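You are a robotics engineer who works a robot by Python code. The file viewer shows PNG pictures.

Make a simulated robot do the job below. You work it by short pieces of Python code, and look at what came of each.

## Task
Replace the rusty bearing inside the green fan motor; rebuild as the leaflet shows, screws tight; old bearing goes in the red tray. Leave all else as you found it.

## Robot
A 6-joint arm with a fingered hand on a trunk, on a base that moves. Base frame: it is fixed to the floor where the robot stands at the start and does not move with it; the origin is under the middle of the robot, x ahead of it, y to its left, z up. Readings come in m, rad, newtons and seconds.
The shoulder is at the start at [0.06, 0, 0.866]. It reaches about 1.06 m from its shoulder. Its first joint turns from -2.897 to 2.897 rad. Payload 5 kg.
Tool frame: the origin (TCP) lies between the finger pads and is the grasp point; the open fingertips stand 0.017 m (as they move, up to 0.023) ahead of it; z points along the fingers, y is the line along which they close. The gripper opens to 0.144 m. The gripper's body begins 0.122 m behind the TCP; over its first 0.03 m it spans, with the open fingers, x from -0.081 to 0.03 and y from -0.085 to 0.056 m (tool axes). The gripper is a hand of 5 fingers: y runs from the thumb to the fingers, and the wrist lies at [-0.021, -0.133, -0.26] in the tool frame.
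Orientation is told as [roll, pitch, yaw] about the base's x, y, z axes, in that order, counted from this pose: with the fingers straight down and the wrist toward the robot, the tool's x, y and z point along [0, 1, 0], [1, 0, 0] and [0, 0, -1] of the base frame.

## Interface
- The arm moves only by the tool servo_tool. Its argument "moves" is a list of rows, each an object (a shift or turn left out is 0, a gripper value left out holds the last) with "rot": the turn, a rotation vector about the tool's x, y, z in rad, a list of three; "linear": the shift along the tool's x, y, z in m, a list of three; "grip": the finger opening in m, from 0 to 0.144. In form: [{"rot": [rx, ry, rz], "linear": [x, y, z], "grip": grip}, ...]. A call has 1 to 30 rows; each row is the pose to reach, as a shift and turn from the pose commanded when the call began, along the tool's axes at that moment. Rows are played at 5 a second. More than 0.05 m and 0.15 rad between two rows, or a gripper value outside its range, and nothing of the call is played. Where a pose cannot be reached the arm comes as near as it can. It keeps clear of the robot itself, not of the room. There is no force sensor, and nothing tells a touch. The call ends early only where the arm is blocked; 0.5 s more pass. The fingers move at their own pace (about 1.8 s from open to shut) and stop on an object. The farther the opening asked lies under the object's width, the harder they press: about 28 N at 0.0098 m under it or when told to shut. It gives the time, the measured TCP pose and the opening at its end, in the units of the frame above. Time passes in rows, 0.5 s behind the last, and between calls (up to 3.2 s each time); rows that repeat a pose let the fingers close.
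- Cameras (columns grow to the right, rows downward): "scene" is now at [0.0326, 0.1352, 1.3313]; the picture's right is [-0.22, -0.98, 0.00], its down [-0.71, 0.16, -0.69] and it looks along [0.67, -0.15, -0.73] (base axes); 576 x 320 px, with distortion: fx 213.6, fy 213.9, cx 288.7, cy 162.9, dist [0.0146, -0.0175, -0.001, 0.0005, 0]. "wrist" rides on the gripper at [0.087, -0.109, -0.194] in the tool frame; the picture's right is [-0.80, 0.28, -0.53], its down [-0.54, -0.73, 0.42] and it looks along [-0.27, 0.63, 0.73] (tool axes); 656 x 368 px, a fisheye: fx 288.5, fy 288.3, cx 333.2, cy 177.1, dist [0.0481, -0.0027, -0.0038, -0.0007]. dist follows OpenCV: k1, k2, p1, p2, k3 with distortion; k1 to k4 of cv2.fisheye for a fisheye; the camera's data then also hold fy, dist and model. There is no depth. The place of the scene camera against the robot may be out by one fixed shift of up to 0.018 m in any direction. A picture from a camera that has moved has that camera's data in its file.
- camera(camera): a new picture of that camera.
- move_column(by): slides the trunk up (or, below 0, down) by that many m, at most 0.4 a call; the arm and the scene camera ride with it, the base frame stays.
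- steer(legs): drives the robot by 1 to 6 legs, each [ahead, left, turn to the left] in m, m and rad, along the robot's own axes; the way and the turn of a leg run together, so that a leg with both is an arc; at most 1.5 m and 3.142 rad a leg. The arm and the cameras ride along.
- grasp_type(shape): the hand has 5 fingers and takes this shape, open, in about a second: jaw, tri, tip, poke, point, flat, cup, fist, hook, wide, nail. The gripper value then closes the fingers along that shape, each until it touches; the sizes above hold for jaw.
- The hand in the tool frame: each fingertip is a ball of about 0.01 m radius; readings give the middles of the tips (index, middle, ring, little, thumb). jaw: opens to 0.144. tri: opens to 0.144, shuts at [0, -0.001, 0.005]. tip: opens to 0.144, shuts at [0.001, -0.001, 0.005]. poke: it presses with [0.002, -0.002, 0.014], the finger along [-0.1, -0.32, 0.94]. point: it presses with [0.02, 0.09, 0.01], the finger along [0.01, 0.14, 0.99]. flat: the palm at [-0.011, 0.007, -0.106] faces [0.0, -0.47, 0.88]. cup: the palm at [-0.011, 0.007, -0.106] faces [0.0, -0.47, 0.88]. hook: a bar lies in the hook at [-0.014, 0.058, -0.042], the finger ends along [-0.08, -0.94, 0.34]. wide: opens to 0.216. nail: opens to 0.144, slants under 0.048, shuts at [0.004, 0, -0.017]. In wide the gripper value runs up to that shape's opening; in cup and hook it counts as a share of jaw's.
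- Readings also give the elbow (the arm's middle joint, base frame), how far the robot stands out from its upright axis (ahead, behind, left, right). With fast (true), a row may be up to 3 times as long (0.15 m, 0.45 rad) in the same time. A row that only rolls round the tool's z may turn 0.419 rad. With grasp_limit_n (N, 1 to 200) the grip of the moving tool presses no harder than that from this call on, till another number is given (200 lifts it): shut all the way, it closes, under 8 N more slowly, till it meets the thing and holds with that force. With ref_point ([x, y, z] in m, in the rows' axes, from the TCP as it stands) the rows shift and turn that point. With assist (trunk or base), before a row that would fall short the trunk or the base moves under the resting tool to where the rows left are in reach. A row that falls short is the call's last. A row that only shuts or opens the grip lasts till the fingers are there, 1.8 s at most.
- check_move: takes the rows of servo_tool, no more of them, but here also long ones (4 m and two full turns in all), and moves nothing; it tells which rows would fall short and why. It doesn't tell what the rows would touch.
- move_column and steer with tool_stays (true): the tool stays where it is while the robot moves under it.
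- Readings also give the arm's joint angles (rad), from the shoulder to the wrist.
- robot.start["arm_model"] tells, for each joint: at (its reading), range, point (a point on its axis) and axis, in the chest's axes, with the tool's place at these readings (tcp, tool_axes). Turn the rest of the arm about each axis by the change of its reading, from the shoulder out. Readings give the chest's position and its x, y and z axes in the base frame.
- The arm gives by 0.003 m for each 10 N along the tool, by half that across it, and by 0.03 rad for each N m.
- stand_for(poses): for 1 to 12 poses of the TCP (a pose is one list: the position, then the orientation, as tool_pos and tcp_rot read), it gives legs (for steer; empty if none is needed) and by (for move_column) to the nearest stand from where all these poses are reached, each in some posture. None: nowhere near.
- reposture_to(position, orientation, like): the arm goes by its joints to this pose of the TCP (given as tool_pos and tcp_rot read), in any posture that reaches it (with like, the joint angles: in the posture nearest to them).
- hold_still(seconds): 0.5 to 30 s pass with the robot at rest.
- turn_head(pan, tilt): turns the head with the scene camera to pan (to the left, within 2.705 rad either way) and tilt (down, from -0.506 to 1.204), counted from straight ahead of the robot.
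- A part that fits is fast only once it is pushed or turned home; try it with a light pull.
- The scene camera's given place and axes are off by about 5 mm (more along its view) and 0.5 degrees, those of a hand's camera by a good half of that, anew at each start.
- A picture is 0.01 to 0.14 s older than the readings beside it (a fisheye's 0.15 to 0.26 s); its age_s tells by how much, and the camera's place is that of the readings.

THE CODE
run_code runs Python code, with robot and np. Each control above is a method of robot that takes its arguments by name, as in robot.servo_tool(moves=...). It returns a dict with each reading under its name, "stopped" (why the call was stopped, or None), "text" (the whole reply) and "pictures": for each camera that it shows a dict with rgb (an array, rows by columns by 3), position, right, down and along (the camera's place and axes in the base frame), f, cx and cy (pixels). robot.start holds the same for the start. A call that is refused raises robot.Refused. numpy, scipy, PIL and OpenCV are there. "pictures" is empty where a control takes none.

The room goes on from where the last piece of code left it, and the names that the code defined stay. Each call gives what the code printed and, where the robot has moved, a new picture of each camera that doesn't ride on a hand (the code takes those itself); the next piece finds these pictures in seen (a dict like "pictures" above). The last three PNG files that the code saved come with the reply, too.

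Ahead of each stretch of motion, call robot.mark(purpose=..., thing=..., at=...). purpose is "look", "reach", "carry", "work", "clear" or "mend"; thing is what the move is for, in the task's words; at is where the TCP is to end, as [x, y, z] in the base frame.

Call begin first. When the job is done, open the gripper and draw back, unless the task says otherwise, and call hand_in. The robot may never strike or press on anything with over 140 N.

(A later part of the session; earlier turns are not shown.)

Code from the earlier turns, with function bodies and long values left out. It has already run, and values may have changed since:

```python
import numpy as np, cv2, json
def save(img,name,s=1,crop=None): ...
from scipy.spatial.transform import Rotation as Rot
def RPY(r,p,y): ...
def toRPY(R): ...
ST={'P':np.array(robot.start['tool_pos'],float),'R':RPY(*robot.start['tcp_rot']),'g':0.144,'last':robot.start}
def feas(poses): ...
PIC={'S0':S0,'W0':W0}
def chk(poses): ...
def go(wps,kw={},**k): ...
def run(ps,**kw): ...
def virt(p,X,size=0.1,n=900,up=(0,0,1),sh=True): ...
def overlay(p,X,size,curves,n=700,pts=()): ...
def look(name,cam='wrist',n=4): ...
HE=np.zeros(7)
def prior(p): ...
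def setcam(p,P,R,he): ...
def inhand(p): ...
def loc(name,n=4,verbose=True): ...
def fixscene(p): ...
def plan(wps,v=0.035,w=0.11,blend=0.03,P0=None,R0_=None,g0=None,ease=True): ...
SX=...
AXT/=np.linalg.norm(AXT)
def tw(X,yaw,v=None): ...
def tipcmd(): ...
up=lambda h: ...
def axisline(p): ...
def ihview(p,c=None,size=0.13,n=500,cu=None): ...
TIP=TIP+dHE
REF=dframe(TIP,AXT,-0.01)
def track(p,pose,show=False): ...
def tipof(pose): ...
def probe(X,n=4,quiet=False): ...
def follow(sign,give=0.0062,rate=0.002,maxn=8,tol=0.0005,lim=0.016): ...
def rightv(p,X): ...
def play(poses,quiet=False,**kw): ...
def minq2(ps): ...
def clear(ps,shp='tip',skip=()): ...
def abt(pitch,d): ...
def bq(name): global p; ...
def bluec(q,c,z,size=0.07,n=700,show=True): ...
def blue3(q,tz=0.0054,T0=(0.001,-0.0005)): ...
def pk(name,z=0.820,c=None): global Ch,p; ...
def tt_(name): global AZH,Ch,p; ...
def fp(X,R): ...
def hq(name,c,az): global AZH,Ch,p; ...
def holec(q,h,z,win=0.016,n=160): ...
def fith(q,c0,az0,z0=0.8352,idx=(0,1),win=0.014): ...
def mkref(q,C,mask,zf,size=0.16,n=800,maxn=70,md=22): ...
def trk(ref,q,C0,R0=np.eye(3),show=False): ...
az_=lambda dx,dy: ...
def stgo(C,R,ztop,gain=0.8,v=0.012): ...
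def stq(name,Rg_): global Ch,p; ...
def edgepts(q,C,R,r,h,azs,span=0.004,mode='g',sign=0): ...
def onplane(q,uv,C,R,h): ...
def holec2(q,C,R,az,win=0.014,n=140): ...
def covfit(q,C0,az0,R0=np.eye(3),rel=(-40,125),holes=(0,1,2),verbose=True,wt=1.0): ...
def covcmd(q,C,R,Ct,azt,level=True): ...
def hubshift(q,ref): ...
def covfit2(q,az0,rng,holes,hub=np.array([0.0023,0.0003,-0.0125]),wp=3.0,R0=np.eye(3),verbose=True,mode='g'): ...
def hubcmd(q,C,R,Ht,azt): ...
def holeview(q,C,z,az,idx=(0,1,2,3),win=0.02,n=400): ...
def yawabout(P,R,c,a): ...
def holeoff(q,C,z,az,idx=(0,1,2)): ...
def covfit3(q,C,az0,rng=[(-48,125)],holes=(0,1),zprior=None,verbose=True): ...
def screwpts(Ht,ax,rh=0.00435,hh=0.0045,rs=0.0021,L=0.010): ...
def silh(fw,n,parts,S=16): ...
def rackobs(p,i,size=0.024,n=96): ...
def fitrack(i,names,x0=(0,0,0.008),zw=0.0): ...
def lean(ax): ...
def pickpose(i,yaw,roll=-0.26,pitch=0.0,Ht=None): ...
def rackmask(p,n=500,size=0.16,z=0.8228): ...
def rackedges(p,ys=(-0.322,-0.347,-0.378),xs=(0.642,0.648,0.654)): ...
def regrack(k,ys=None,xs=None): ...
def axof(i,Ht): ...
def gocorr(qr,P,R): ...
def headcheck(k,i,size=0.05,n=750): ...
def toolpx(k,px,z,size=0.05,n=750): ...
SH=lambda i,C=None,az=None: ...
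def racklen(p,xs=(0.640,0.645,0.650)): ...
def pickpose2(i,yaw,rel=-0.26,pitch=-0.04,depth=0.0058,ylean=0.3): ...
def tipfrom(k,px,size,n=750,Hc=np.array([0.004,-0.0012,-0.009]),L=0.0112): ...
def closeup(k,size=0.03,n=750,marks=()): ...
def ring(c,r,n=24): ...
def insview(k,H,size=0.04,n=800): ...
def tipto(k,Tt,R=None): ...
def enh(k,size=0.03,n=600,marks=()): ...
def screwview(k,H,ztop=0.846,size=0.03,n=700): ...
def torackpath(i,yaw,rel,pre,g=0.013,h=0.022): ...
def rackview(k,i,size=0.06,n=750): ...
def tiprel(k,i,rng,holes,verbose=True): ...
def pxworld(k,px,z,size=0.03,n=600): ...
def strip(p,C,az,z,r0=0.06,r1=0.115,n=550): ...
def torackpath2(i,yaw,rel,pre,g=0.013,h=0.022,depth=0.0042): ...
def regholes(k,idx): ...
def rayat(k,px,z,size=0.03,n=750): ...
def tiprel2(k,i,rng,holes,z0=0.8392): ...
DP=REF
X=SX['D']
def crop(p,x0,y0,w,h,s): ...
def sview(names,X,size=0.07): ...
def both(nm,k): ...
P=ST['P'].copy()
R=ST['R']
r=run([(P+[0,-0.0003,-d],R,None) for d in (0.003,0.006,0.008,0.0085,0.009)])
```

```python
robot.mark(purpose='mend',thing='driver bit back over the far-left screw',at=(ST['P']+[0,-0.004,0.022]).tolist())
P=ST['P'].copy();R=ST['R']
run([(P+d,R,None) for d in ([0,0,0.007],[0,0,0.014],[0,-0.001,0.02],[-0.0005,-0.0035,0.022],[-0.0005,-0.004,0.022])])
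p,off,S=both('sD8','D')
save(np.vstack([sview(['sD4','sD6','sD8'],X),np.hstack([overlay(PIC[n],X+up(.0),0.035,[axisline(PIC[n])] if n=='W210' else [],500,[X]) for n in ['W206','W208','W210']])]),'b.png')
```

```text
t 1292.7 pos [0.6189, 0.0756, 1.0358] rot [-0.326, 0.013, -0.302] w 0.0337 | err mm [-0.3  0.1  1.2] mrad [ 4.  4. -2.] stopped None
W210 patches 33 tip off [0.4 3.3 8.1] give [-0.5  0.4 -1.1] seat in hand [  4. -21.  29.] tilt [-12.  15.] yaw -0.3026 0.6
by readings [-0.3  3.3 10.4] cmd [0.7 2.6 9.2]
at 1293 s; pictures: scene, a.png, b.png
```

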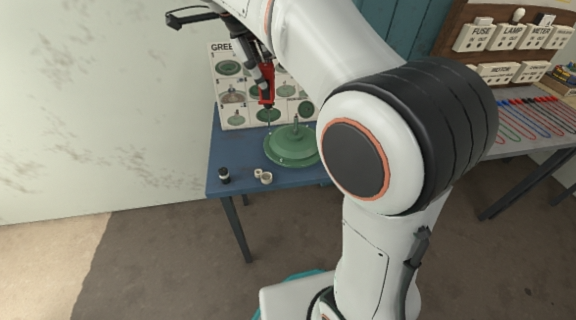

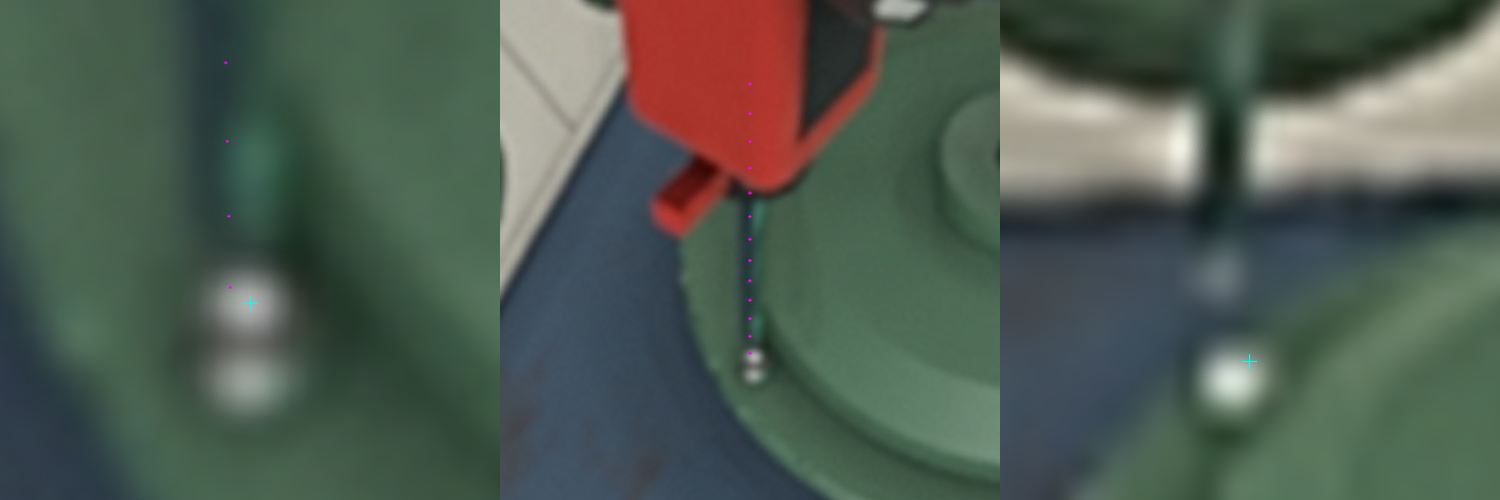

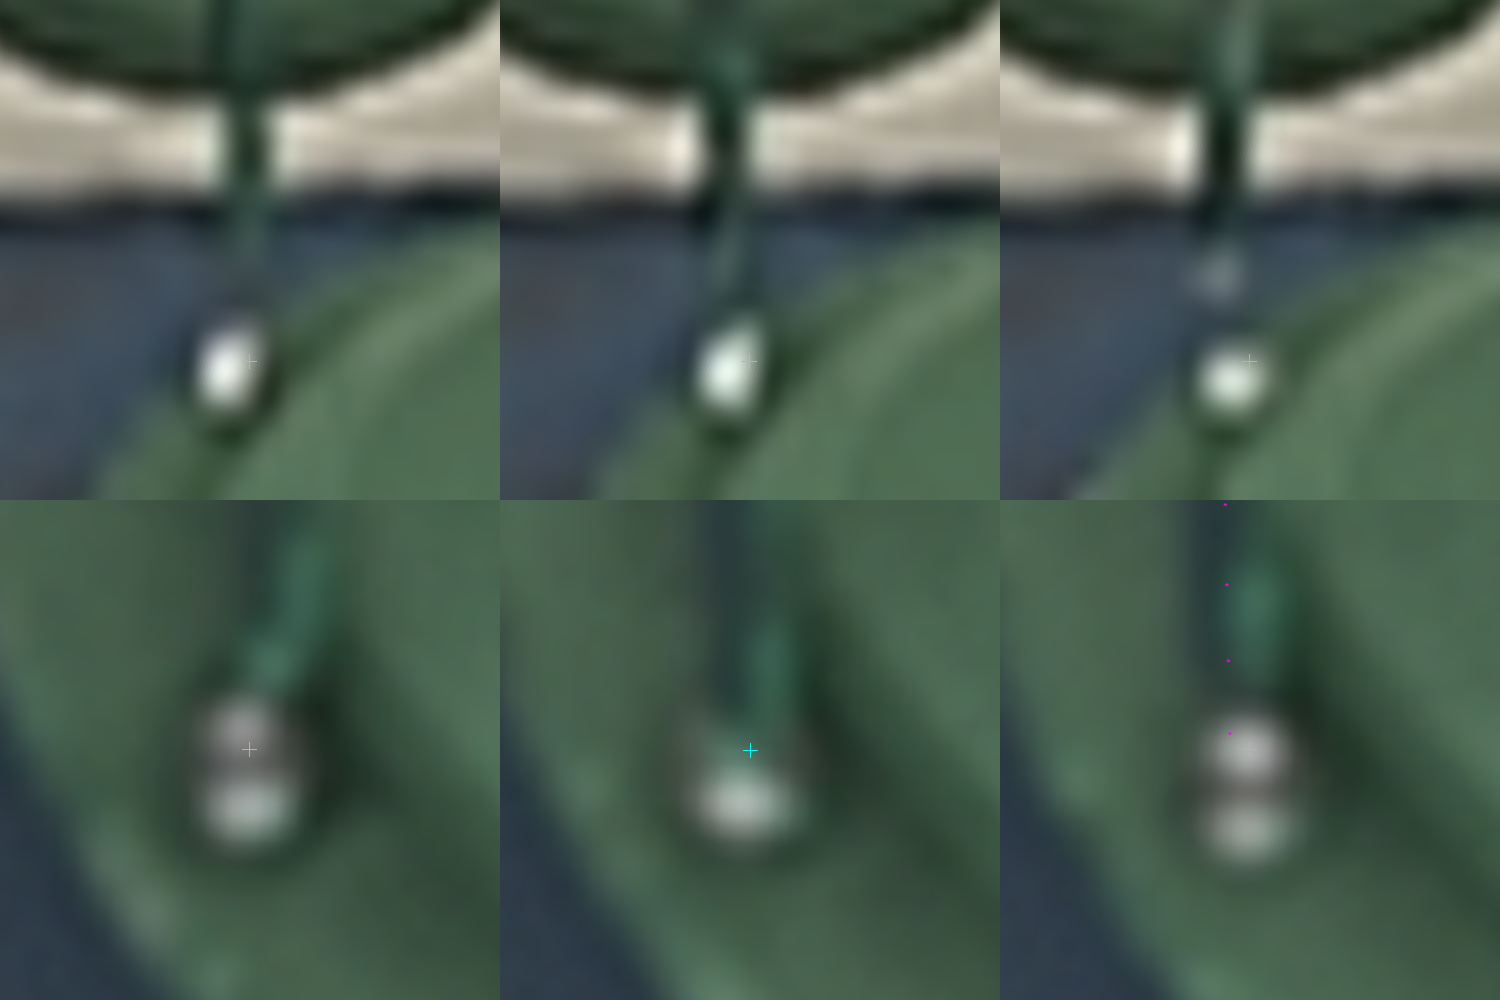

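```python
for n in ['W204','W205','W206','W207','W208','W209','W210']:
    q=PIC[n];print(n,np.round(q['raw'][0],4),np.round(toRPY(q['raw'][1]),4),'cmd',np.round(q['cmd'][0],4),'vis',np.round(q['pose'][0],4))
```

```text
W204 [0.6165 0.073  1.0295] [-0.3345  0.0076 -0.2963] cmd [0.6163 0.0743 1.0301] vis [0.6149 0.0742 1.0318]
W205 [0.6179 0.0753 1.0232] [-0.3341  0.0079 -0.2964] cmd [0.6185 0.0753 1.0251] vis [0.6172 0.0748 1.026 ]
W206 [0.618  0.0785 1.0316] [-0.3349  0.0068 -0.2965] cmd [0.6185 0.0783 1.0331] vis [0.617  0.0757 1.0316]
W207 [0.6187 0.0806 1.0278] [-0.3352  0.0077 -0.2964] cmd [0.62   0.0808 1.0296] vis [0.6187 0.0806 1.0298]
W208 [0.6182 0.0785 1.0233] [-0.3355  0.0072 -0.297 ] cmd [0.6197 0.0798 1.0231] vis [0.6179 0.0795 1.0245]
W209 [0.6203 0.0793 1.0157] [-0.3253  0.0061 -0.3043] cmd [0.6197 0.0795 1.0126] vis [0.6189 0.0801 1.016 ]
W210 [0.6183 0.0744 1.0334] [-0.327   0.009  -0.3039] cmd [0.6192 0.0755 1.0346] vis [0.6187 0.0759 1.0335]
at 1293 s; pictures: none, as the robot has not moved
```

```python
for n in ['W204','W205','W206','W207','W208','W209','W210']:
    q=PIC[n];print(n,np.round(tipof(q['dp'])*1000,1),np.round(q['dp'][0]*1000,1))
SX['D']=np.array([0.6164,0.0738,0.8435]);X=SX['D']
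P=ST['P'].copy();R=ST['R']
run([(P+d,R,None) for d in ([-0.0006,-0.001,-0.003],[-0.0008,-0.0013,-0.007],[-0.0008,-0.0013,-0.0095])])
p,off,S=both('sD9','D');print(p['raw'][0])
```

```text
W204 [ 57.    0.3 167.5] [-17.1   1.  -40.2]
W205 [ 53.3   0.1 168.5] [-15.6   0.6 -41. ]
W206 [ 53.2   0.1 168.9] [-15.7   0.8 -40.6]
W207 [ 53.2   0.  169.1] [-15.8   1.  -40.3]
W208 [ 53.2  -0.1 168.8] [-15.7   0.9 -40.7]
W209 [ 55.8  -0.2 168.6] [-16.3   1.  -39.8]
W210 [ 56.5  -0.4 168.2] [-16.5   0.7 -39.9]
t 1293.5 pos [0.6181, 0.0742, 1.0232] rot [-0.329, 0.012, -0.304] w 0.0337 | err mm [-0.3 -0.  -1.9] mrad [ 1.  4. -4.] stopped None
W211 patches 34 tip off [-0.9  1.8  5.5] give [-0.7 -0.3  1.3] seat in hand [  8. -18.  28.] tilt [-14.  18.] yaw -0.3024 0.54
by readings [-1.4  2.   2.4] cmd [-0.4  1.9  4.3]
[0.6172 0.0729 1.0246]
at 1294 s; pictures: scene, a.png
```

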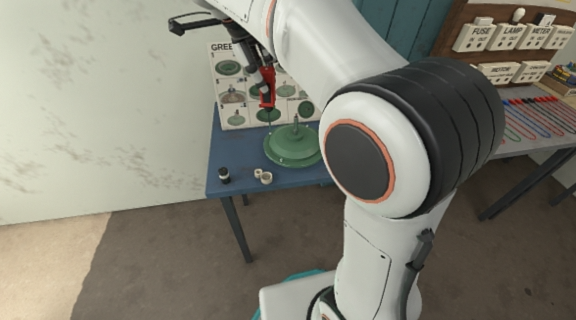

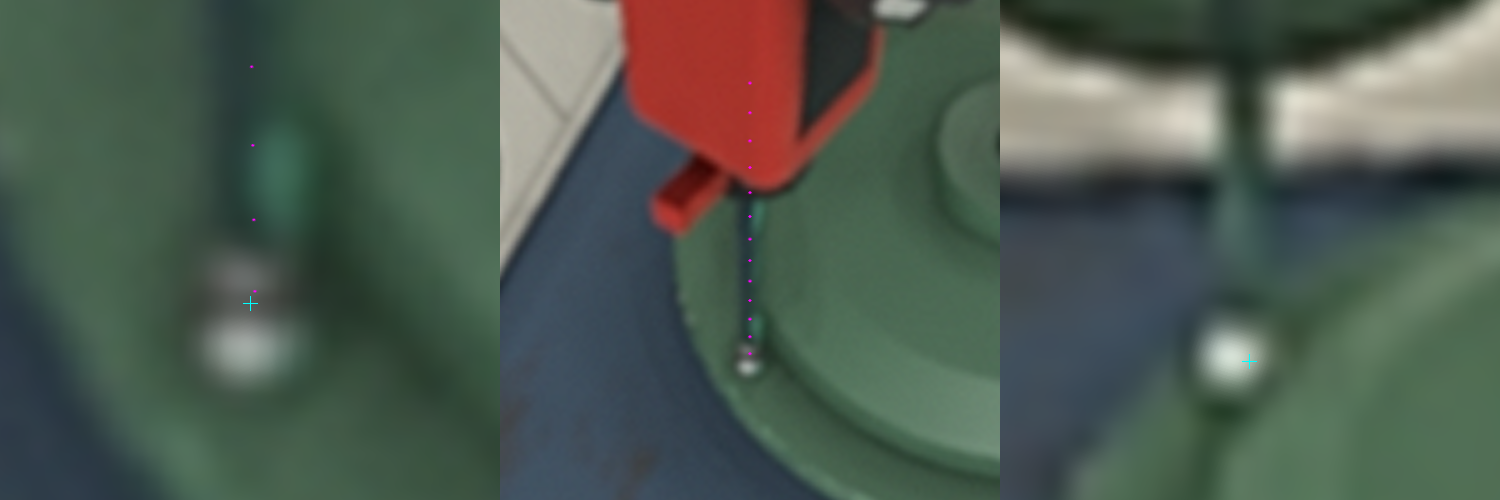

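```python
robot.mark(purpose='work',thing='tighten the far-left cover screw',at=(ST['P']+[0,0.001,-0.016]).tolist())
P=ST['P'].copy();R=ST['R']
run([(P+d,R,None) for d in ([0,0.0008,-0.001],[0,0.0008,-0.003],[0,0.0008,-0.0055],[0,0.0008,-0.007])])
p,off,S=both('sD10','D');print(p['raw'][0])
```

```text
t 1294.4 pos [0.6176, 0.075, 1.0198] rot [-0.329, 0.012, -0.304] w 0.0338 | err mm [-0.8 -0.   1.7] mrad [ 1.  4. -4.] stopped None
W212 patches 33 tip off [-0.9  2.3 -0.2] give [-0.9 -0.1  2.3] seat in hand [  3. -21.  30.] tilt [-11.  13.] yaw -0.3029 0.68
by readings [-1.5  2.4 -0.8] cmd [-0.   2.3 -2.5]
[0.6189 0.0739 1.0186]
at 1294 s; pictures: scene, a.png
```

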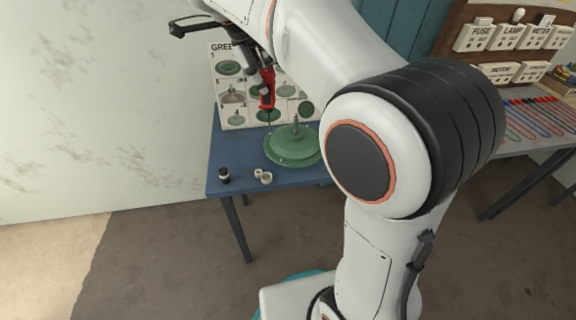

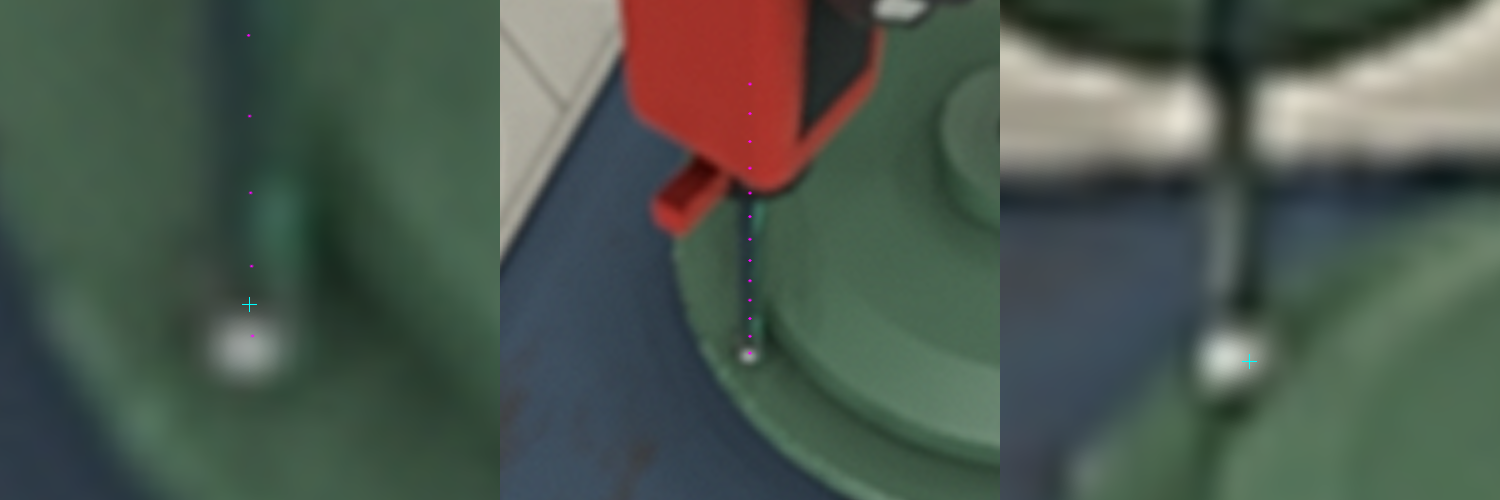

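```python
P=ST['P'].copy();R=ST['R']
# pre-plan the lift and the transfer so that no time is lost while the driver runs
def offs(yaw): return Rot.from_euler('z',yaw+0.3).as_matrix()@np.array([-0.0003,0.0025,0])
def drive(k,depths,nxt,nm):
    P=ST['P'].copy();R=ST['R']
    ps=[(P+[0,0,-d],R,None) for d in depths]
    sv=dict(ST);ST['P']=ps[-1][0];ps2=plan(nxt,blend=0.012,v=0.035,w=0.12);f=feas(ps2);ST['P']=sv['P'];assert f[0]<1e-3,f
    assert 'every row is in reach' in chk([ps[-1]]+[ps2[int(i)] for i in np.linspace(0,len(ps2)-1,12)])
    return ps,ps2
T0=tipcmd();XC=SX['C']+offs(-0.4)
nxt=[tw([T0[0],T0[1],0.884],-0.3,0.025),tw([XC[0],XC[1],0.884],-0.4),tw(XC+up(0.007),-0.4,0.016)]
ps,ps2=drive('D',[0.003,0.006,0.0075,0.0075,0.0075,0.0075],nxt,'x')
print(len(ps2),clear(ps2,'tri',skip=('red',)))
```

```text
leaf 35 mm@0 [-21, -133, -260]
10 None
at 1294 s; pictures: scene
```

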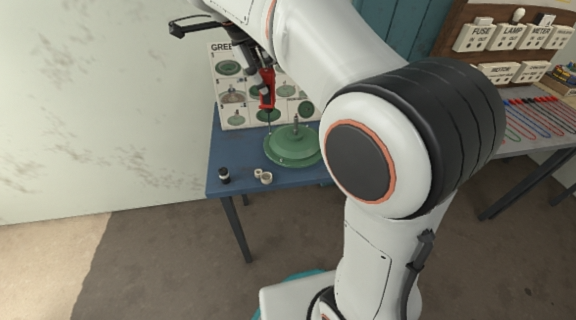

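```python
r1=play(ps)
q=look('Dp','wrist',1)
robot.mark(purpose='carry',thing='driver to the far-right cover screw',at=ps2[-1][0].tolist())
r2=play(ps2)
print(r1['t'],r2['t'],q['raw'][0])
p,off,S=both('sC10','C');print(p['raw'][0])
P0,Rr=prior(q);setcam(q,P0,Rr,HE)
save(np.hstack([overlay(q,SX['D']+up(.008),0.035,[],500,[SX['D']]),overlay(p,SX['D']+up(.0),0.035,[],500,[SX['D']])]),'b.png')
```

```text
t 1296.1 pos [0.619, 0.0767, 1.0156] rot [-0.327, 0.003, -0.296] w 0.0338 | err mm [0.6 1.7 5. ] mrad [ 0. -6.  4.] stopped None
t 1298.9 pos [0.6265, -0.0609, 1.0312] rot [-0.339, -0.002, -0.405] w 0.0338 | err mm [-1.2 -1.7 -0.9] mrad [ 0.  5. -5.] stopped None
1296.1 1298.9 [0.6189 0.0744 1.0153]
W213 patches 59 tip off [ 1.9 -1.2  7.4] give [-1.  -0.3 -0.3] seat in hand [-27. -35.  42.] tilt [ 21. -24.] yaw -0.4053 0.41
by readings [ 1.  -2.6  6.8] cmd [ 3.1 -0.9  7.7]
[ 0.6277 -0.0611  1.0299]
at 1299 s; pictures: scene, a.png, b.png
```

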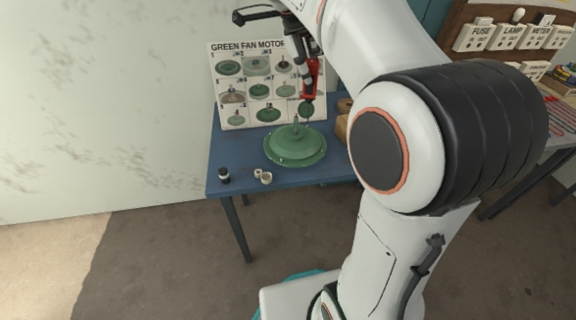

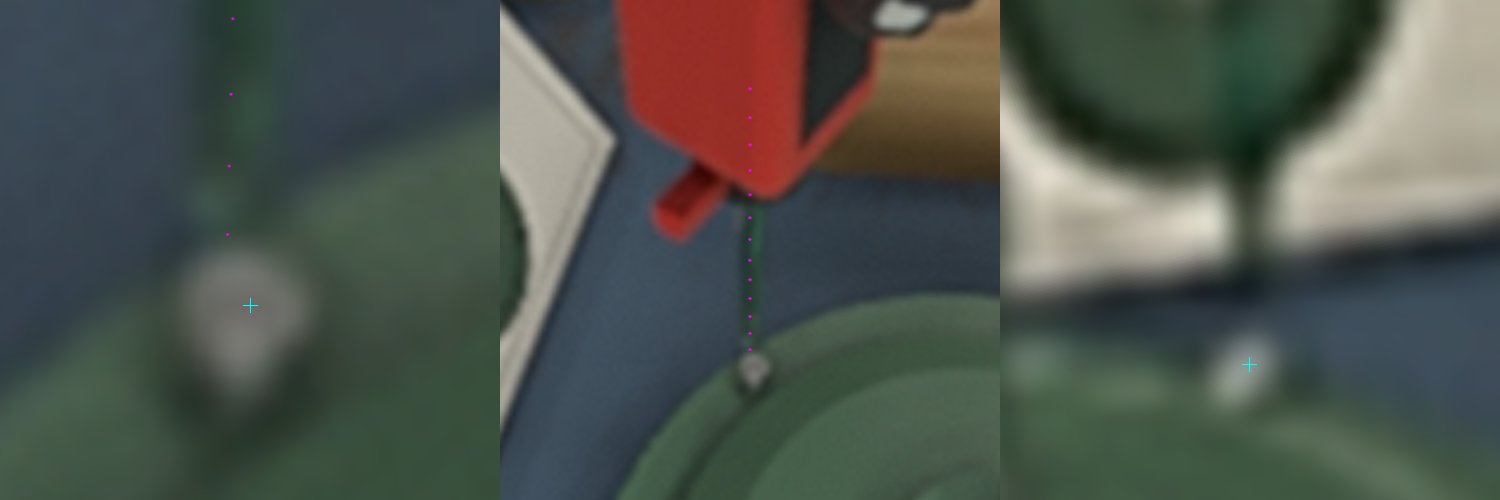

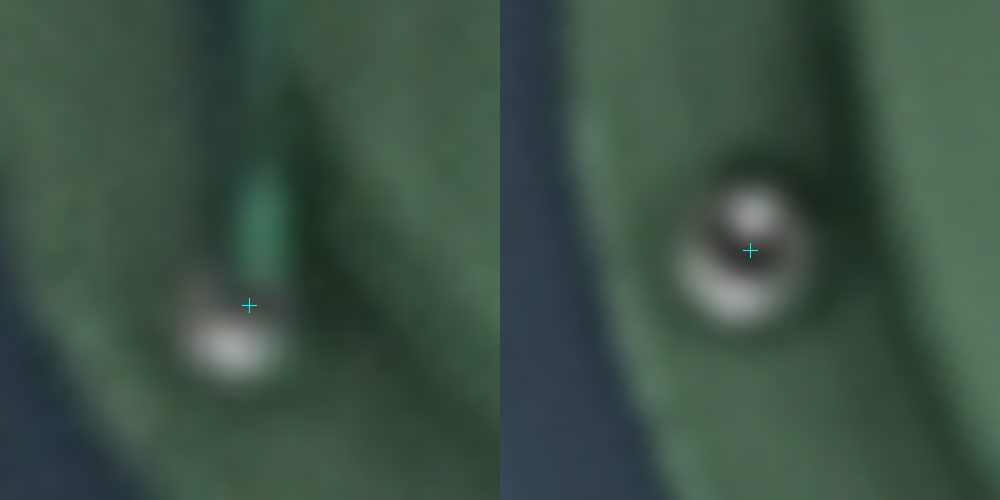

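```python
q['pose']=(P0,Rr)
pz,e=track(q,PIC['W212']['dp']);q['dp']=pz
for n in ['W212','Dp','W213']:
    z=PIC[n];print(n,np.round(tipof(z['dp'])*1000,1),np.round(z['dp'][0]*1000,1),np.round(Rot.from_matrix(REF[1].T@z['dp'][1]).as_rotvec()*1000),z['tips'][[0,1,4]].tolist())
save(np.hstack([virt(inhand(PIC[n]),TIP-AXT*0.07,0.16,500,up=-AXT)[0] for n in ['W212','Dp','W213']]),'a.png')
# old unscrewing pictures
for i in range(18,60):
    n='W%d'%i
    if n in PIC and 'dp' in PIC[n] and 'raw' in PIC[n]:
        z=PIC[n];t=z['raw'][0]+z['raw'][1]@tipof(z['dp'])
        print(n,'tip',np.round(t,4),'give',round((z['raw'][0][2]-z['cmd'][0][2])*1000,1),np.round(Rot.from_matrix(REF[1].T@z['dp'][1]).as_rotvec()*1000))
```

```text
W212 [ 56.6  -0.4 167.8] [-16.4   0.6 -40.2] [  3. -21.  30.] [[0.0116, 0.0278, 0.0066], [-0.0129, 0.0269, 0.0062], [0.0007, -0.0288, 0.0046]]
Dp [ 54.2  -0.5 167.7] [-17.7  -0.  -40.7] [  2. -26. -38.] [[0.0125, 0.0263, 0.0055], [-0.0136, 0.0268, 0.0048], [-0.0022, -0.0301, 0.0038]]
W213 [ 54.6   3.9 167.8] [-15.6  -1.7 -41.2] [-27. -35.  42.] [[0.0114, 0.027, 0.0062], [-0.0146, 0.0265, 0.0054], [0.0006, -0.0297, 0.0039]]
W41 tip [0.6216 0.0203 0.8437] give 0.1 [-19. -48. -62.]
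W42 tip [0.6209 0.0189 0.8437] give 0.5 [-21. -50. -64.]
W43 tip [0.6214 0.0199 0.8414] give 2.6 [-22. -53. -61.]
W44 tip [0.6202 0.0189 0.8411] give 1.7 [-37. -71. 118.]
W45 tip [0.6213 0.0198 0.8414] give 1.1 [-45. -79. 196.]
W46 tip [0.6213 0.0179 0.8408] give 4.0 [-35. -79. 196.]
W47 tip [0.6224 0.0177 0.8432] give 2.8 [-38. -88. 162.]
W48 tip [0.6234 0.019  0.8434] give 1.0 [-32. -86. 153.]
W49 tip [0.6252 0.0192 0.8725] give 0.1 [-36. -74. 165.]
W50 tip [0.6221 0.0184 0.8474] give 0.7 [-36. -72. 166.]
W51 tip [0.6228 0.017  0.8445] give 2.9 [-39. -72. 170.]
W52 tip [0.6222 0.0178 0.844 ] give 2.4 [-34. -72. 160.]
W53 tip [0.6229 0.0173 0.8664] give 1.9 [-38. -80. 159.]
W54 tip [0.4846 0.0445 0.8478] give -0.7 [-27. -66. 133.]
W55 tip [0.4882 0.0438 0.843 ] give -1.0 [-27. -68. 135.]
W56 tip [0.4868 0.043  0.841 ] give 3.4 [-20. -73. 124.]
W57 tip [0.4863 0.042  0.8432] give 2.4 [-29. -79. 137.]
W58 tip [ 0.4636 -0.0935  0.8498] give 1.1 [-31. -81. 149.]
W59 tip [ 0.4638 -0.092   0.8438] give 0.7 [-25. -78. 132.]
at 1299 s; pictures: a.png
```

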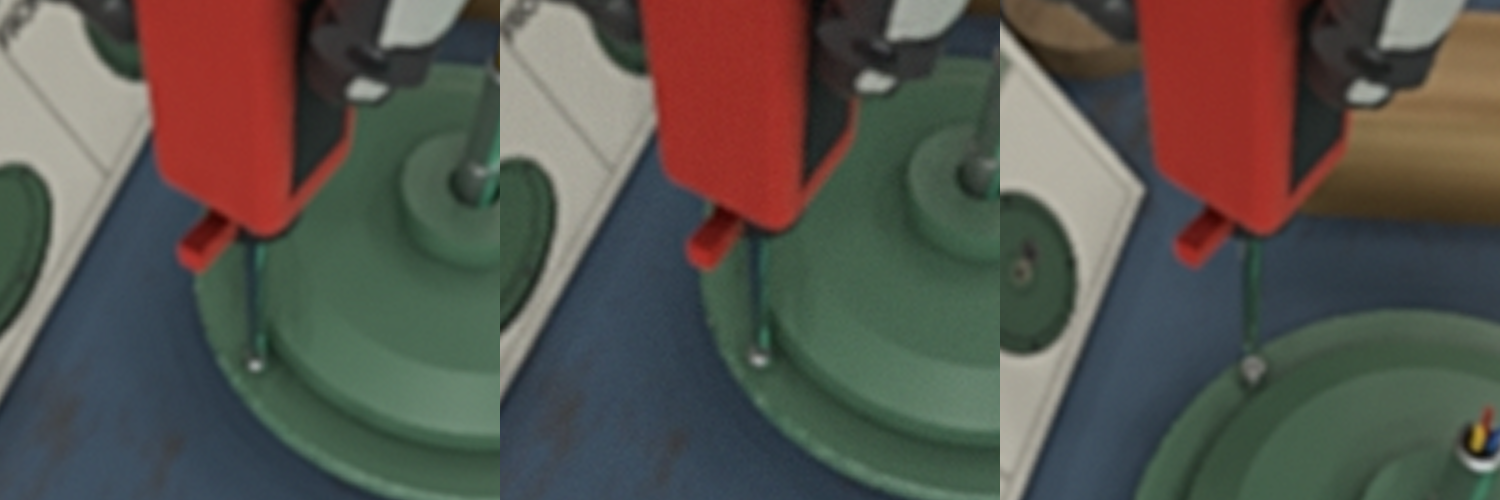

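```python
X=SX['C']
robot.mark(purpose='work',thing='tighten the far-right cover screw',at=tw(X-up(0.012),-0.4)[0].tolist())
go([tw(X+[0.0009,0.0005,0.0055],-0.4,0.002),tw(X+[0.0009,0.0005,0.003],-0.4,0.0015)],blend=0.001,v=0.002,w=0.02)
p,off,S=both('sC11','C');print(p['raw'][0])
```

```text
t 1300.2 pos [0.6283, -0.0626, 1.0269] rot [-0.322, 0.024, -0.405] w 0.0338 | err mm [-1.1 -0.6 -0.6] mrad [ 2.  0. -5.] stopped None
W214 patches 57 tip off [-0.5 -0.2  3.4] give [-1.1 -0.8  0.3] seat in hand [-23. -35.  31.] tilt [-1.  2.] yaw -0.4043 0.54
by readings [-0.9  0.2  2.6] cmd [0.2 0.4 3.2]
[ 0.6289 -0.0642  1.0277]
at 1300 s; pictures: scene, a.png
```

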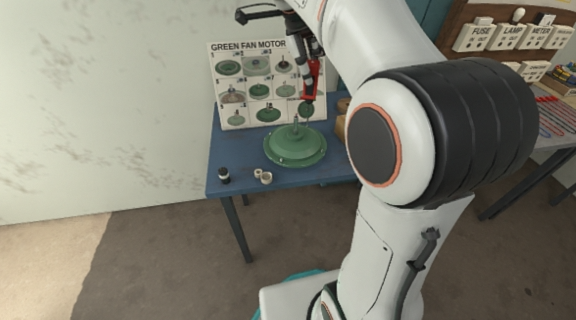

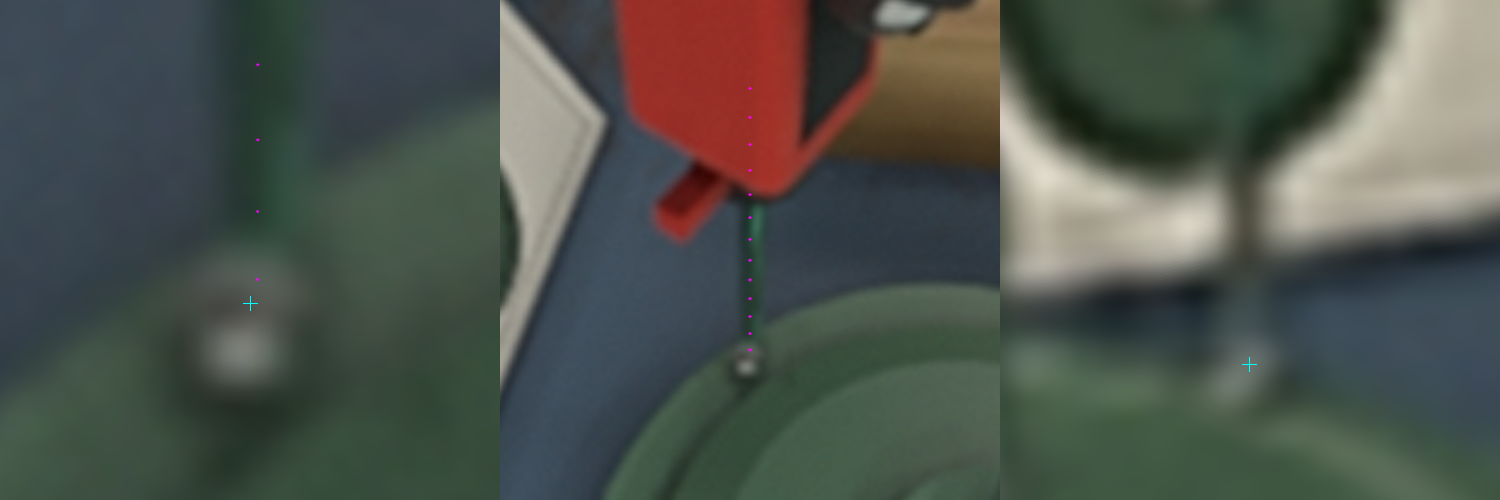

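```python
P=ST['P'].copy();R=ST['R']
run([(P+d,R,None) for d in ([0.001,-0.0003,-0.0005],[0.001,-0.0003,-0.002],[0.001,-0.0003,-0.004],[0.001,-0.0003,-0.0055])])
p,off,S=both('sC12','C');print(p['raw'][0])
```

```text
t 1301.8 pos [0.6297, -0.063, 1.0218] rot [-0.322, 0.022, -0.403] w 0.0332 | err mm [-0.7 -0.7 -0.2] mrad [ 1. -2. -3.] stopped None
W215 patches 57 tip off [-0.5  3.9 -2. ] give [-0.5 -1.   0.2] seat in hand [ -1. -11.   4.] tilt [-11.  31.] yaw -0.4038 0.29
by readings [-0.9  4.4 -2.3] cmd [-0.5  4.9 -2.2]
[ 0.6306 -0.0634  1.0214]
at 1302 s; pictures: scene, a.png
```

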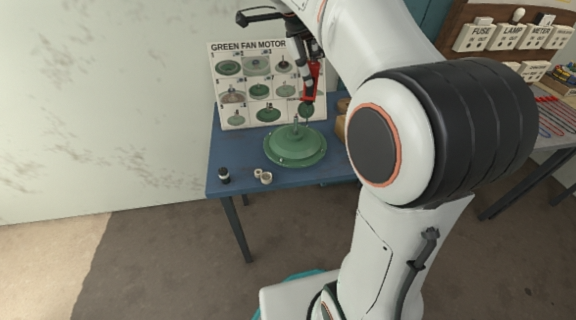

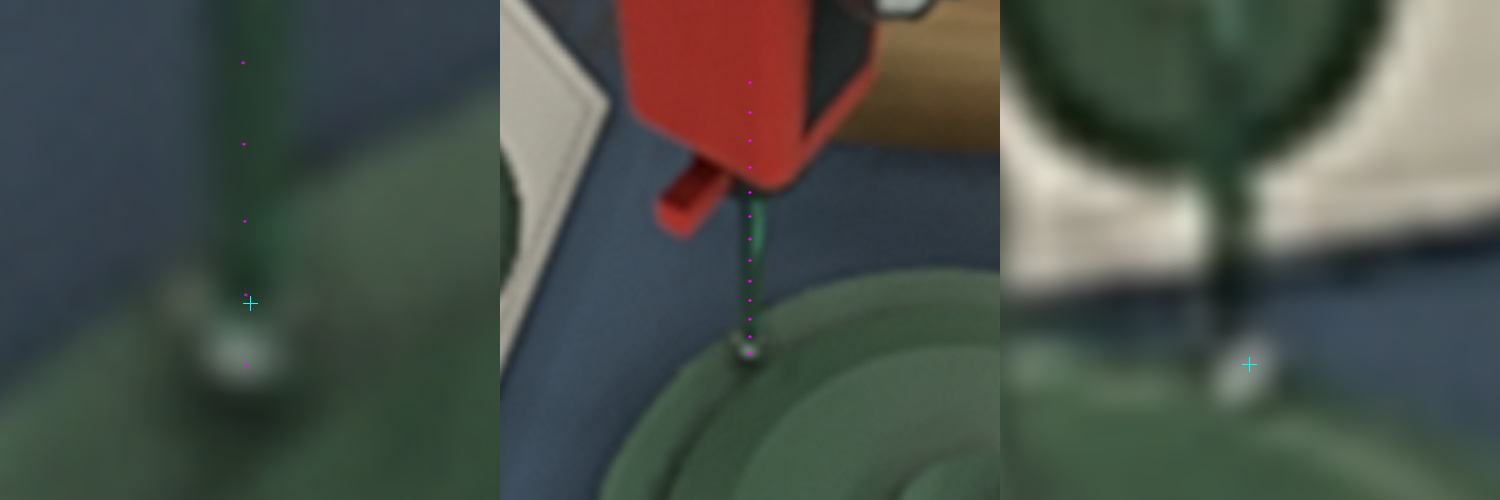

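```python
def enh(im):
    im=im.astype(float);lo,hi=np.percentile(im,0.5),np.percentile(im,99.8);return np.clip((im-lo)/(hi-lo),0,1)**0.8*255
p=loc('W215b',16,verbose=False);S=look('sC12b','scene',20)
row1=[]
for n,k,z in [('W213','C',0.848),('W215b','C',0.848),('W208','D',0.848)]:
    Y=SX[k].copy();Y[2]=z;row1.append(enh(overlay(PIC[n],Y,0.025,[],500,[Y])).astype(np.uint8))
row2=[enh(virt(fixscene(PIC[n]),SX['C']+up(0.008),0.05,500)[0]).astype(np.uint8) for n in ['sD10','sC11','sC12b']]
save(np.vstack([np.hstack(row1),np.hstack(row2)]),'a.png')
```

```text
at 1302 s; pictures: a.png
```

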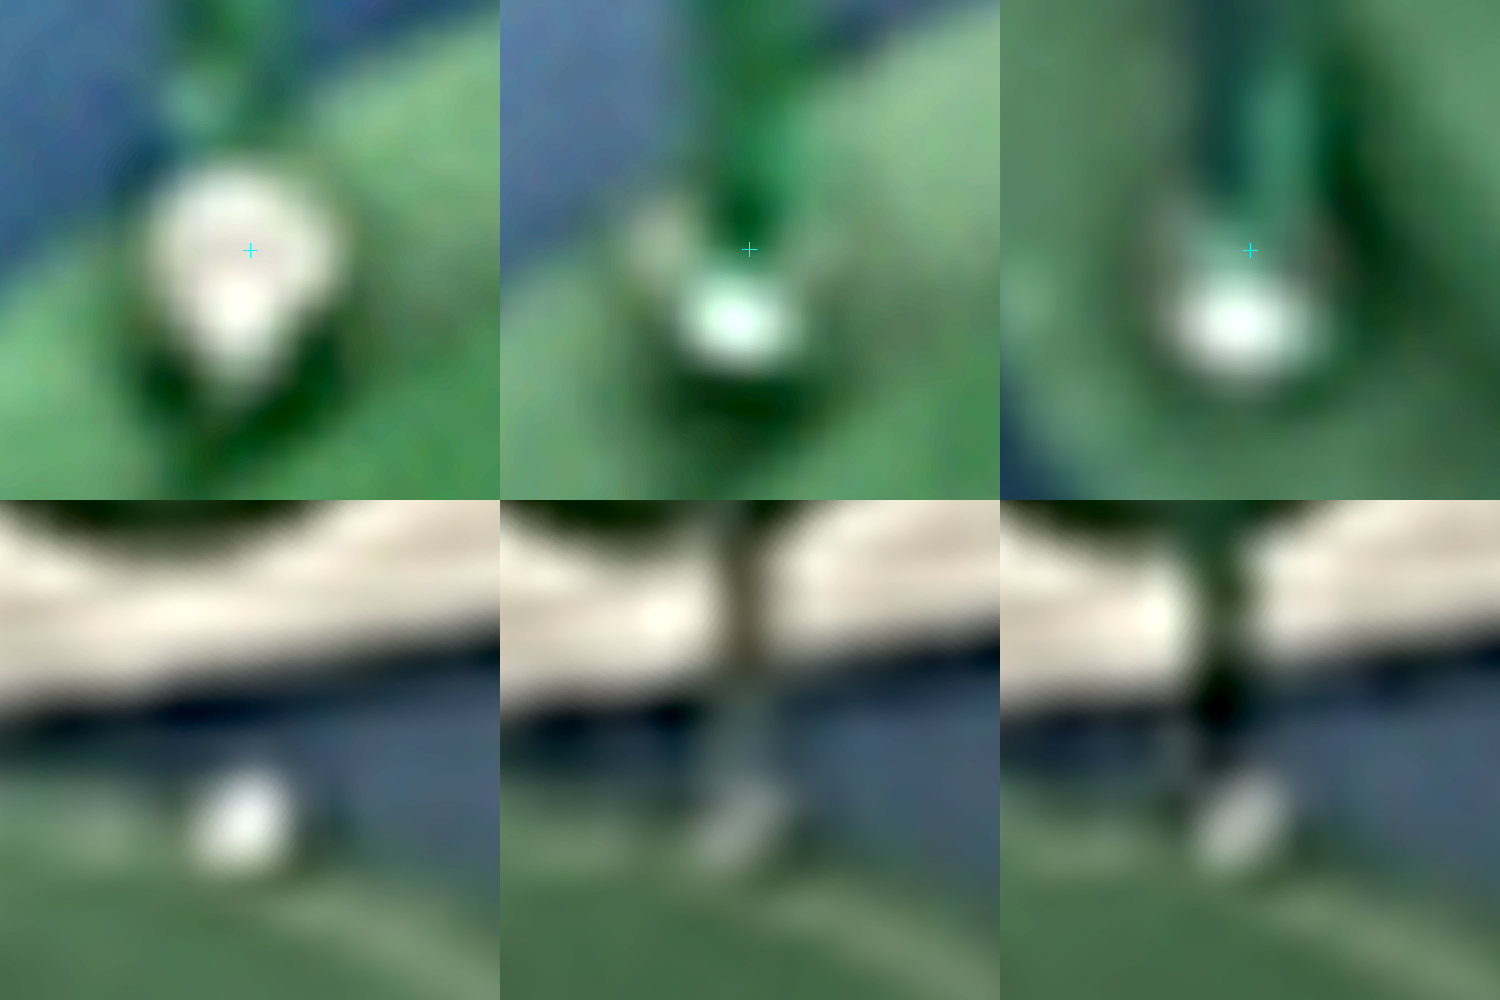

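```python
def drive(k,zt=1.0158,d0=0.0085,give=0.0068,maxn=6,hold=2):
    P=ST['P'].copy();R=ST['R'];shots=[];log=[]
    r=play([(P+up(-d),R,None) for d in (0.003,0.006,d0-0.0005,d0)],quiet=True);cnt=0
    for i in range(maxn+1):
        z=r['tool_pos'][2];q=look('%sd%d'%(k,i),'wrist',1);shots.append(q);z=(z+q['raw'][0][2])/2
        log.append((r['t'],round(z,4),round((z-ST['P'][2])*1000,1),r['tcp_rot'][2],r['tool_pos'][:2]))
        down=z<zt+0.0013;cnt+=down
        if cnt>=hold or i==maxn: break
        r=play([(np.array([P[0],P[1],z-give-(0 if down else 0.003*t)]),R,None) for t in (0.2,0.4,0.6)],quiet=True)
    P1=ST['P'].copy();ztop=P[2]+(0.884-(P+R@TIP)[2])
    play([(np.array([P[0],P[1],zz]),R,None) for zz in (P1[2]+0.014,P1[2]+0.032,ztop)])
    for l in log: print(l)
    ims=[];dp=DP
    for q in shots:
        P0,Rr=prior(q);setcam(q,P0,Rr,HE);q['pose']=(P0,Rr);dp,e=track(q,dp);q['dp']=dp
        print('tip',np.round((P0+Rr@tipof(dp)-SX[k])*1000,1),'seat',np.round(Rot.from_matrix(REF[1].T@dp[1]).as_rotvec()*1000),round(e,2))
        ims.append(overlay(q,SX[k],0.035,[],300,[SX[k]]))
    save(np.hstack(ims),'b.png');return shots
sh=drive('C')
p,off,S=both('sC13','C')
```

```text
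t 1307.8 pos [0.6294, -0.0629, 1.0591] rot [-0.323, 0.028, -0.399] w 0.0331 | err mm [-1.  -0.6 -1. ] mrad [3. 4. 1.] stopped None
(1302.8, np.float64(1.0203), np.float64(6.8), -0.403, [0.6311, -0.0629])
(1304.5, np.float64(1.0164), np.float64(4.8), -0.402, [0.6295, -0.0625])
(1306.1, np.float64(1.0155), np.float64(5.8), -0.396, [0.629, -0.0627])
tip [-1.1 -3.  -2.9] seat [ -4. -48. -25.] 0.65
tip [-0.4  2.  -6.6] seat [ -5. -18. -13.] 0.56
tip [-0.6 -1.4 -7.2] seat [ -12.  -19. -103.] 1.12
W216 patches 60 tip off [-0.9  3.5 35.2] give [-1.7  0.5 -1.8] seat in hand [-14. -14. -93.] tilt [-1. 24.] yaw -0.399 0.62
by readings [-1.2  2.8 36. ] cmd [ 0.5  3.  37. ]
at 1308 s; pictures: scene, b.png, a.png
```

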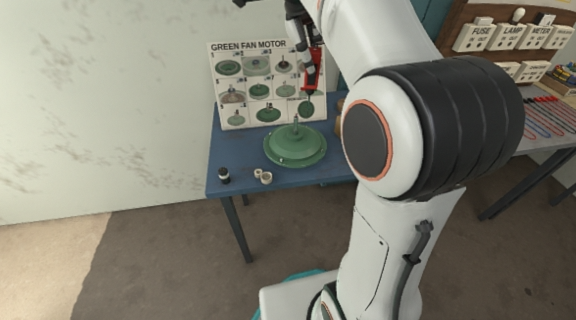

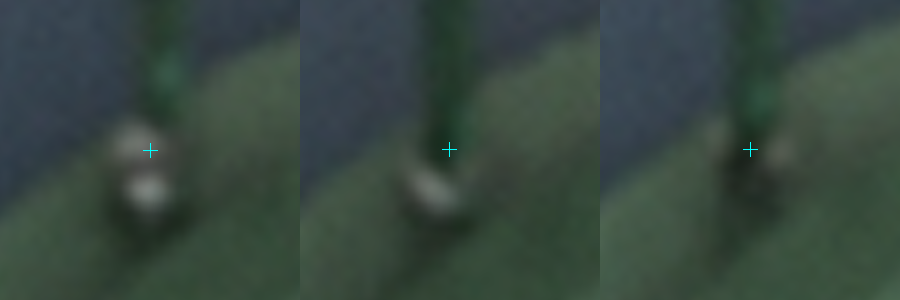

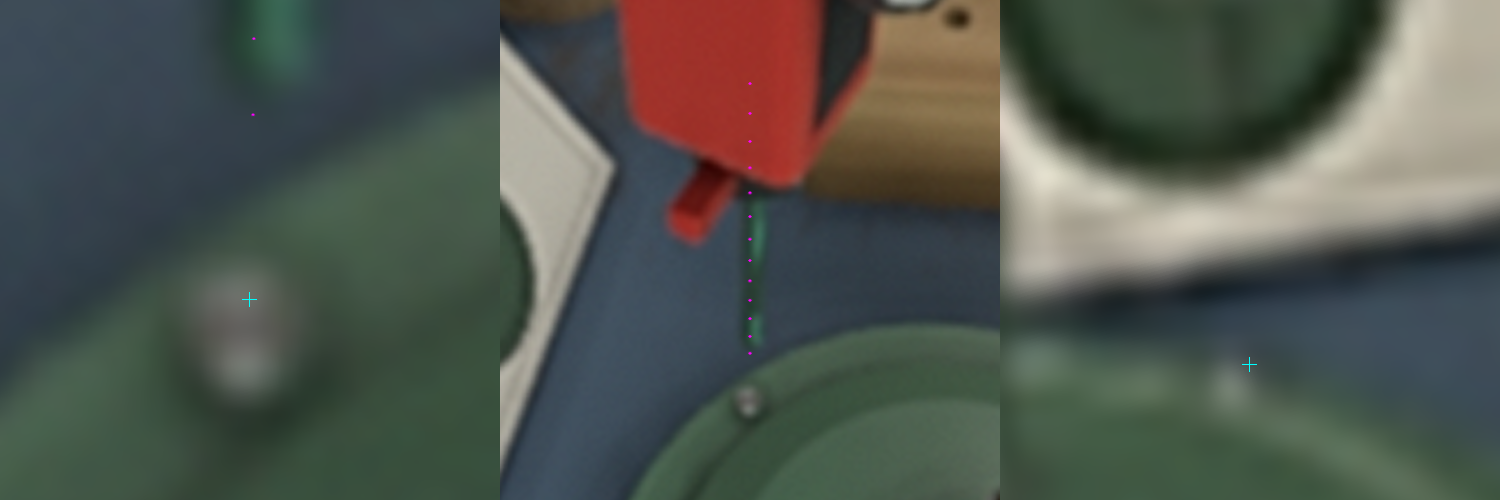

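```python
SX['C'][2]=0.8435
X=SX['B'];yaw=-0.55
XB=X+Rot.from_euler('z',yaw+0.35).as_matrix()@np.array([-0.0006,0.0023,0])+[0.0008,0.0004,0]
wps=[tw([XB[0],XB[1],0.884],yaw),tw(XB+up(0.0055),yaw,0.014)]
ps=plan(wps,blend=0.015,v=0.035,w=0.12);print(feas(ps),minq2(ps));clear(ps,'tri',skip=('red',))
robot.mark(purpose='carry',thing='driver to the near-right cover screw',at=ps[-1][0].tolist())
run(ps)
p,off,S=both('sB10','B');print(p['raw'][0],rightv(p,X),rightv(S,X))
```

```text
(np.float64(3.3484119543685165e-06), np.float64(0.09514193878128258), np.float64(0.08885717621920963), array([-0.154 , -0.2378,  0.    ,  1.7504, -1.1248,  1.5964,  0.1712])) -0.23519530628813862
leaf 35 mm@0 [-21, -133, -260]
t 1309.9 pos [0.494, -0.0699, 1.0256] rot [-0.344, 0.014, -0.551] w 0.0338 | err mm [ 0.4  0.1 -3. ] mrad [ 2.  1. -1.] stopped None
W217 patches 36 tip off [-5.5  3.   3.8] give [-0.5 -0.5 -0.2] seat in hand [  25.  -10. -151.] tilt [-32.  23.] yaw -0.5513 0.82
by readings [-5.   3.8  0.9] cmd [-5.1  3.2  4. ]
[ 0.4939 -0.0715  1.0271] [-0.9988 -0.0493] [-0.4164 -0.9092]
at 1310 s; pictures: scene, a.png
```

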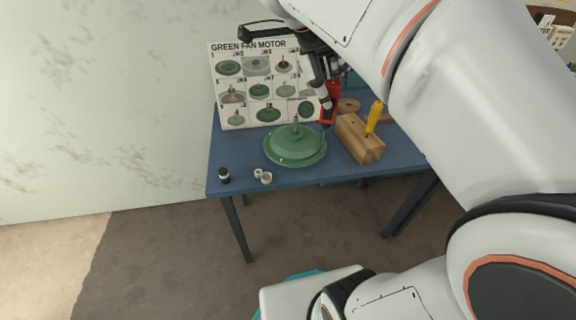

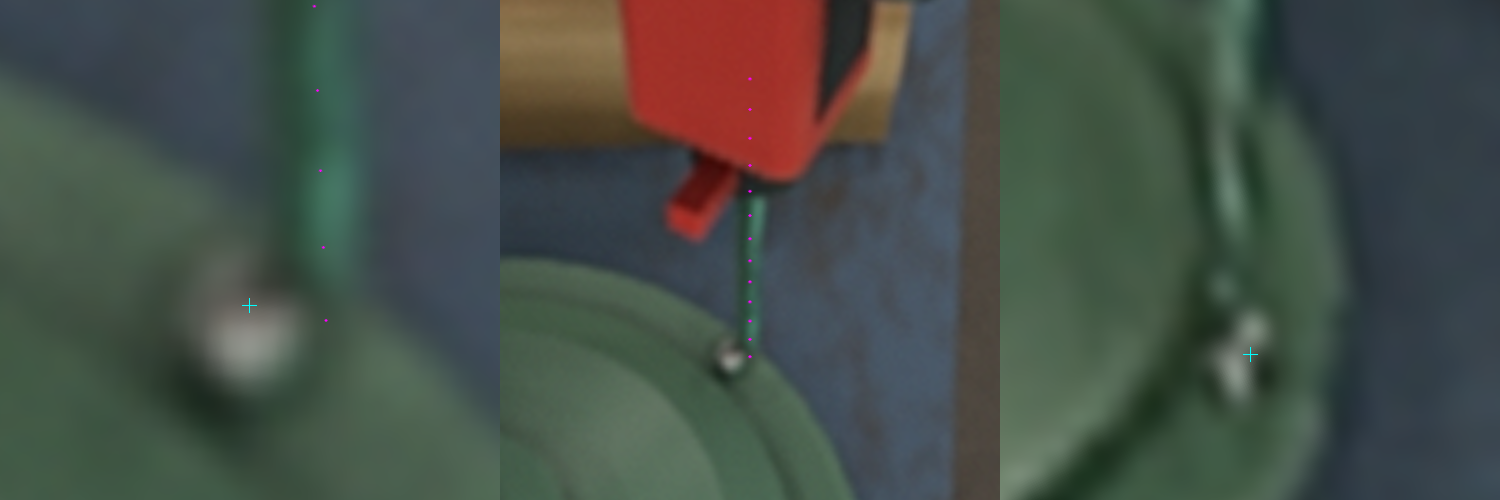

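```python
robot.mark(purpose='work',thing='tighten the near-right cover screw',at=tw(X-up(0.012),yaw)[0].tolist())
T0=tipcmd()
go([tw(T0+[0.001,-0.001,0.002],yaw,0.002),tw(X+[0.0004,0.0003,0.0055],yaw,0.0025),tw(X+[0.0004,0.0003,0.0045],yaw,0.001)],blend=0.001,v=0.002,w=0.02)
p,off,S=both('sB11','B');print(p['raw'][0],ST['last']['fingertips'])
```

```text
t 1312.2 pos [0.4931, -0.0694, 1.0293] rot [-0.344, -0.022, -0.553] w 0.0329 | err mm [-0.2 -0.1  0. ] mrad [ 5.  3. -3.] stopped None
W218 patches 39 tip off [-3.4 14.3  9.4] give [-1.4  0.2  0.1] seat in hand [  66.   50. -158.] tilt [-15.  75.] yaw -0.5519 0.86
by readings [-2.1 14.3  9.3] cmd [-1.3 13.6  9.2]
[ 0.493  -0.0689  1.0291] [[0.0129, 0.0252, 0.0054], [-0.0112, 0.0288, 0.0058], [-0.036, -0.0058, -0.0929], [-0.0535, -0.0076, -0.0998], [-0.0058, -0.03, 0.0039]]
at 1312 s; pictures: scene, a.png
```

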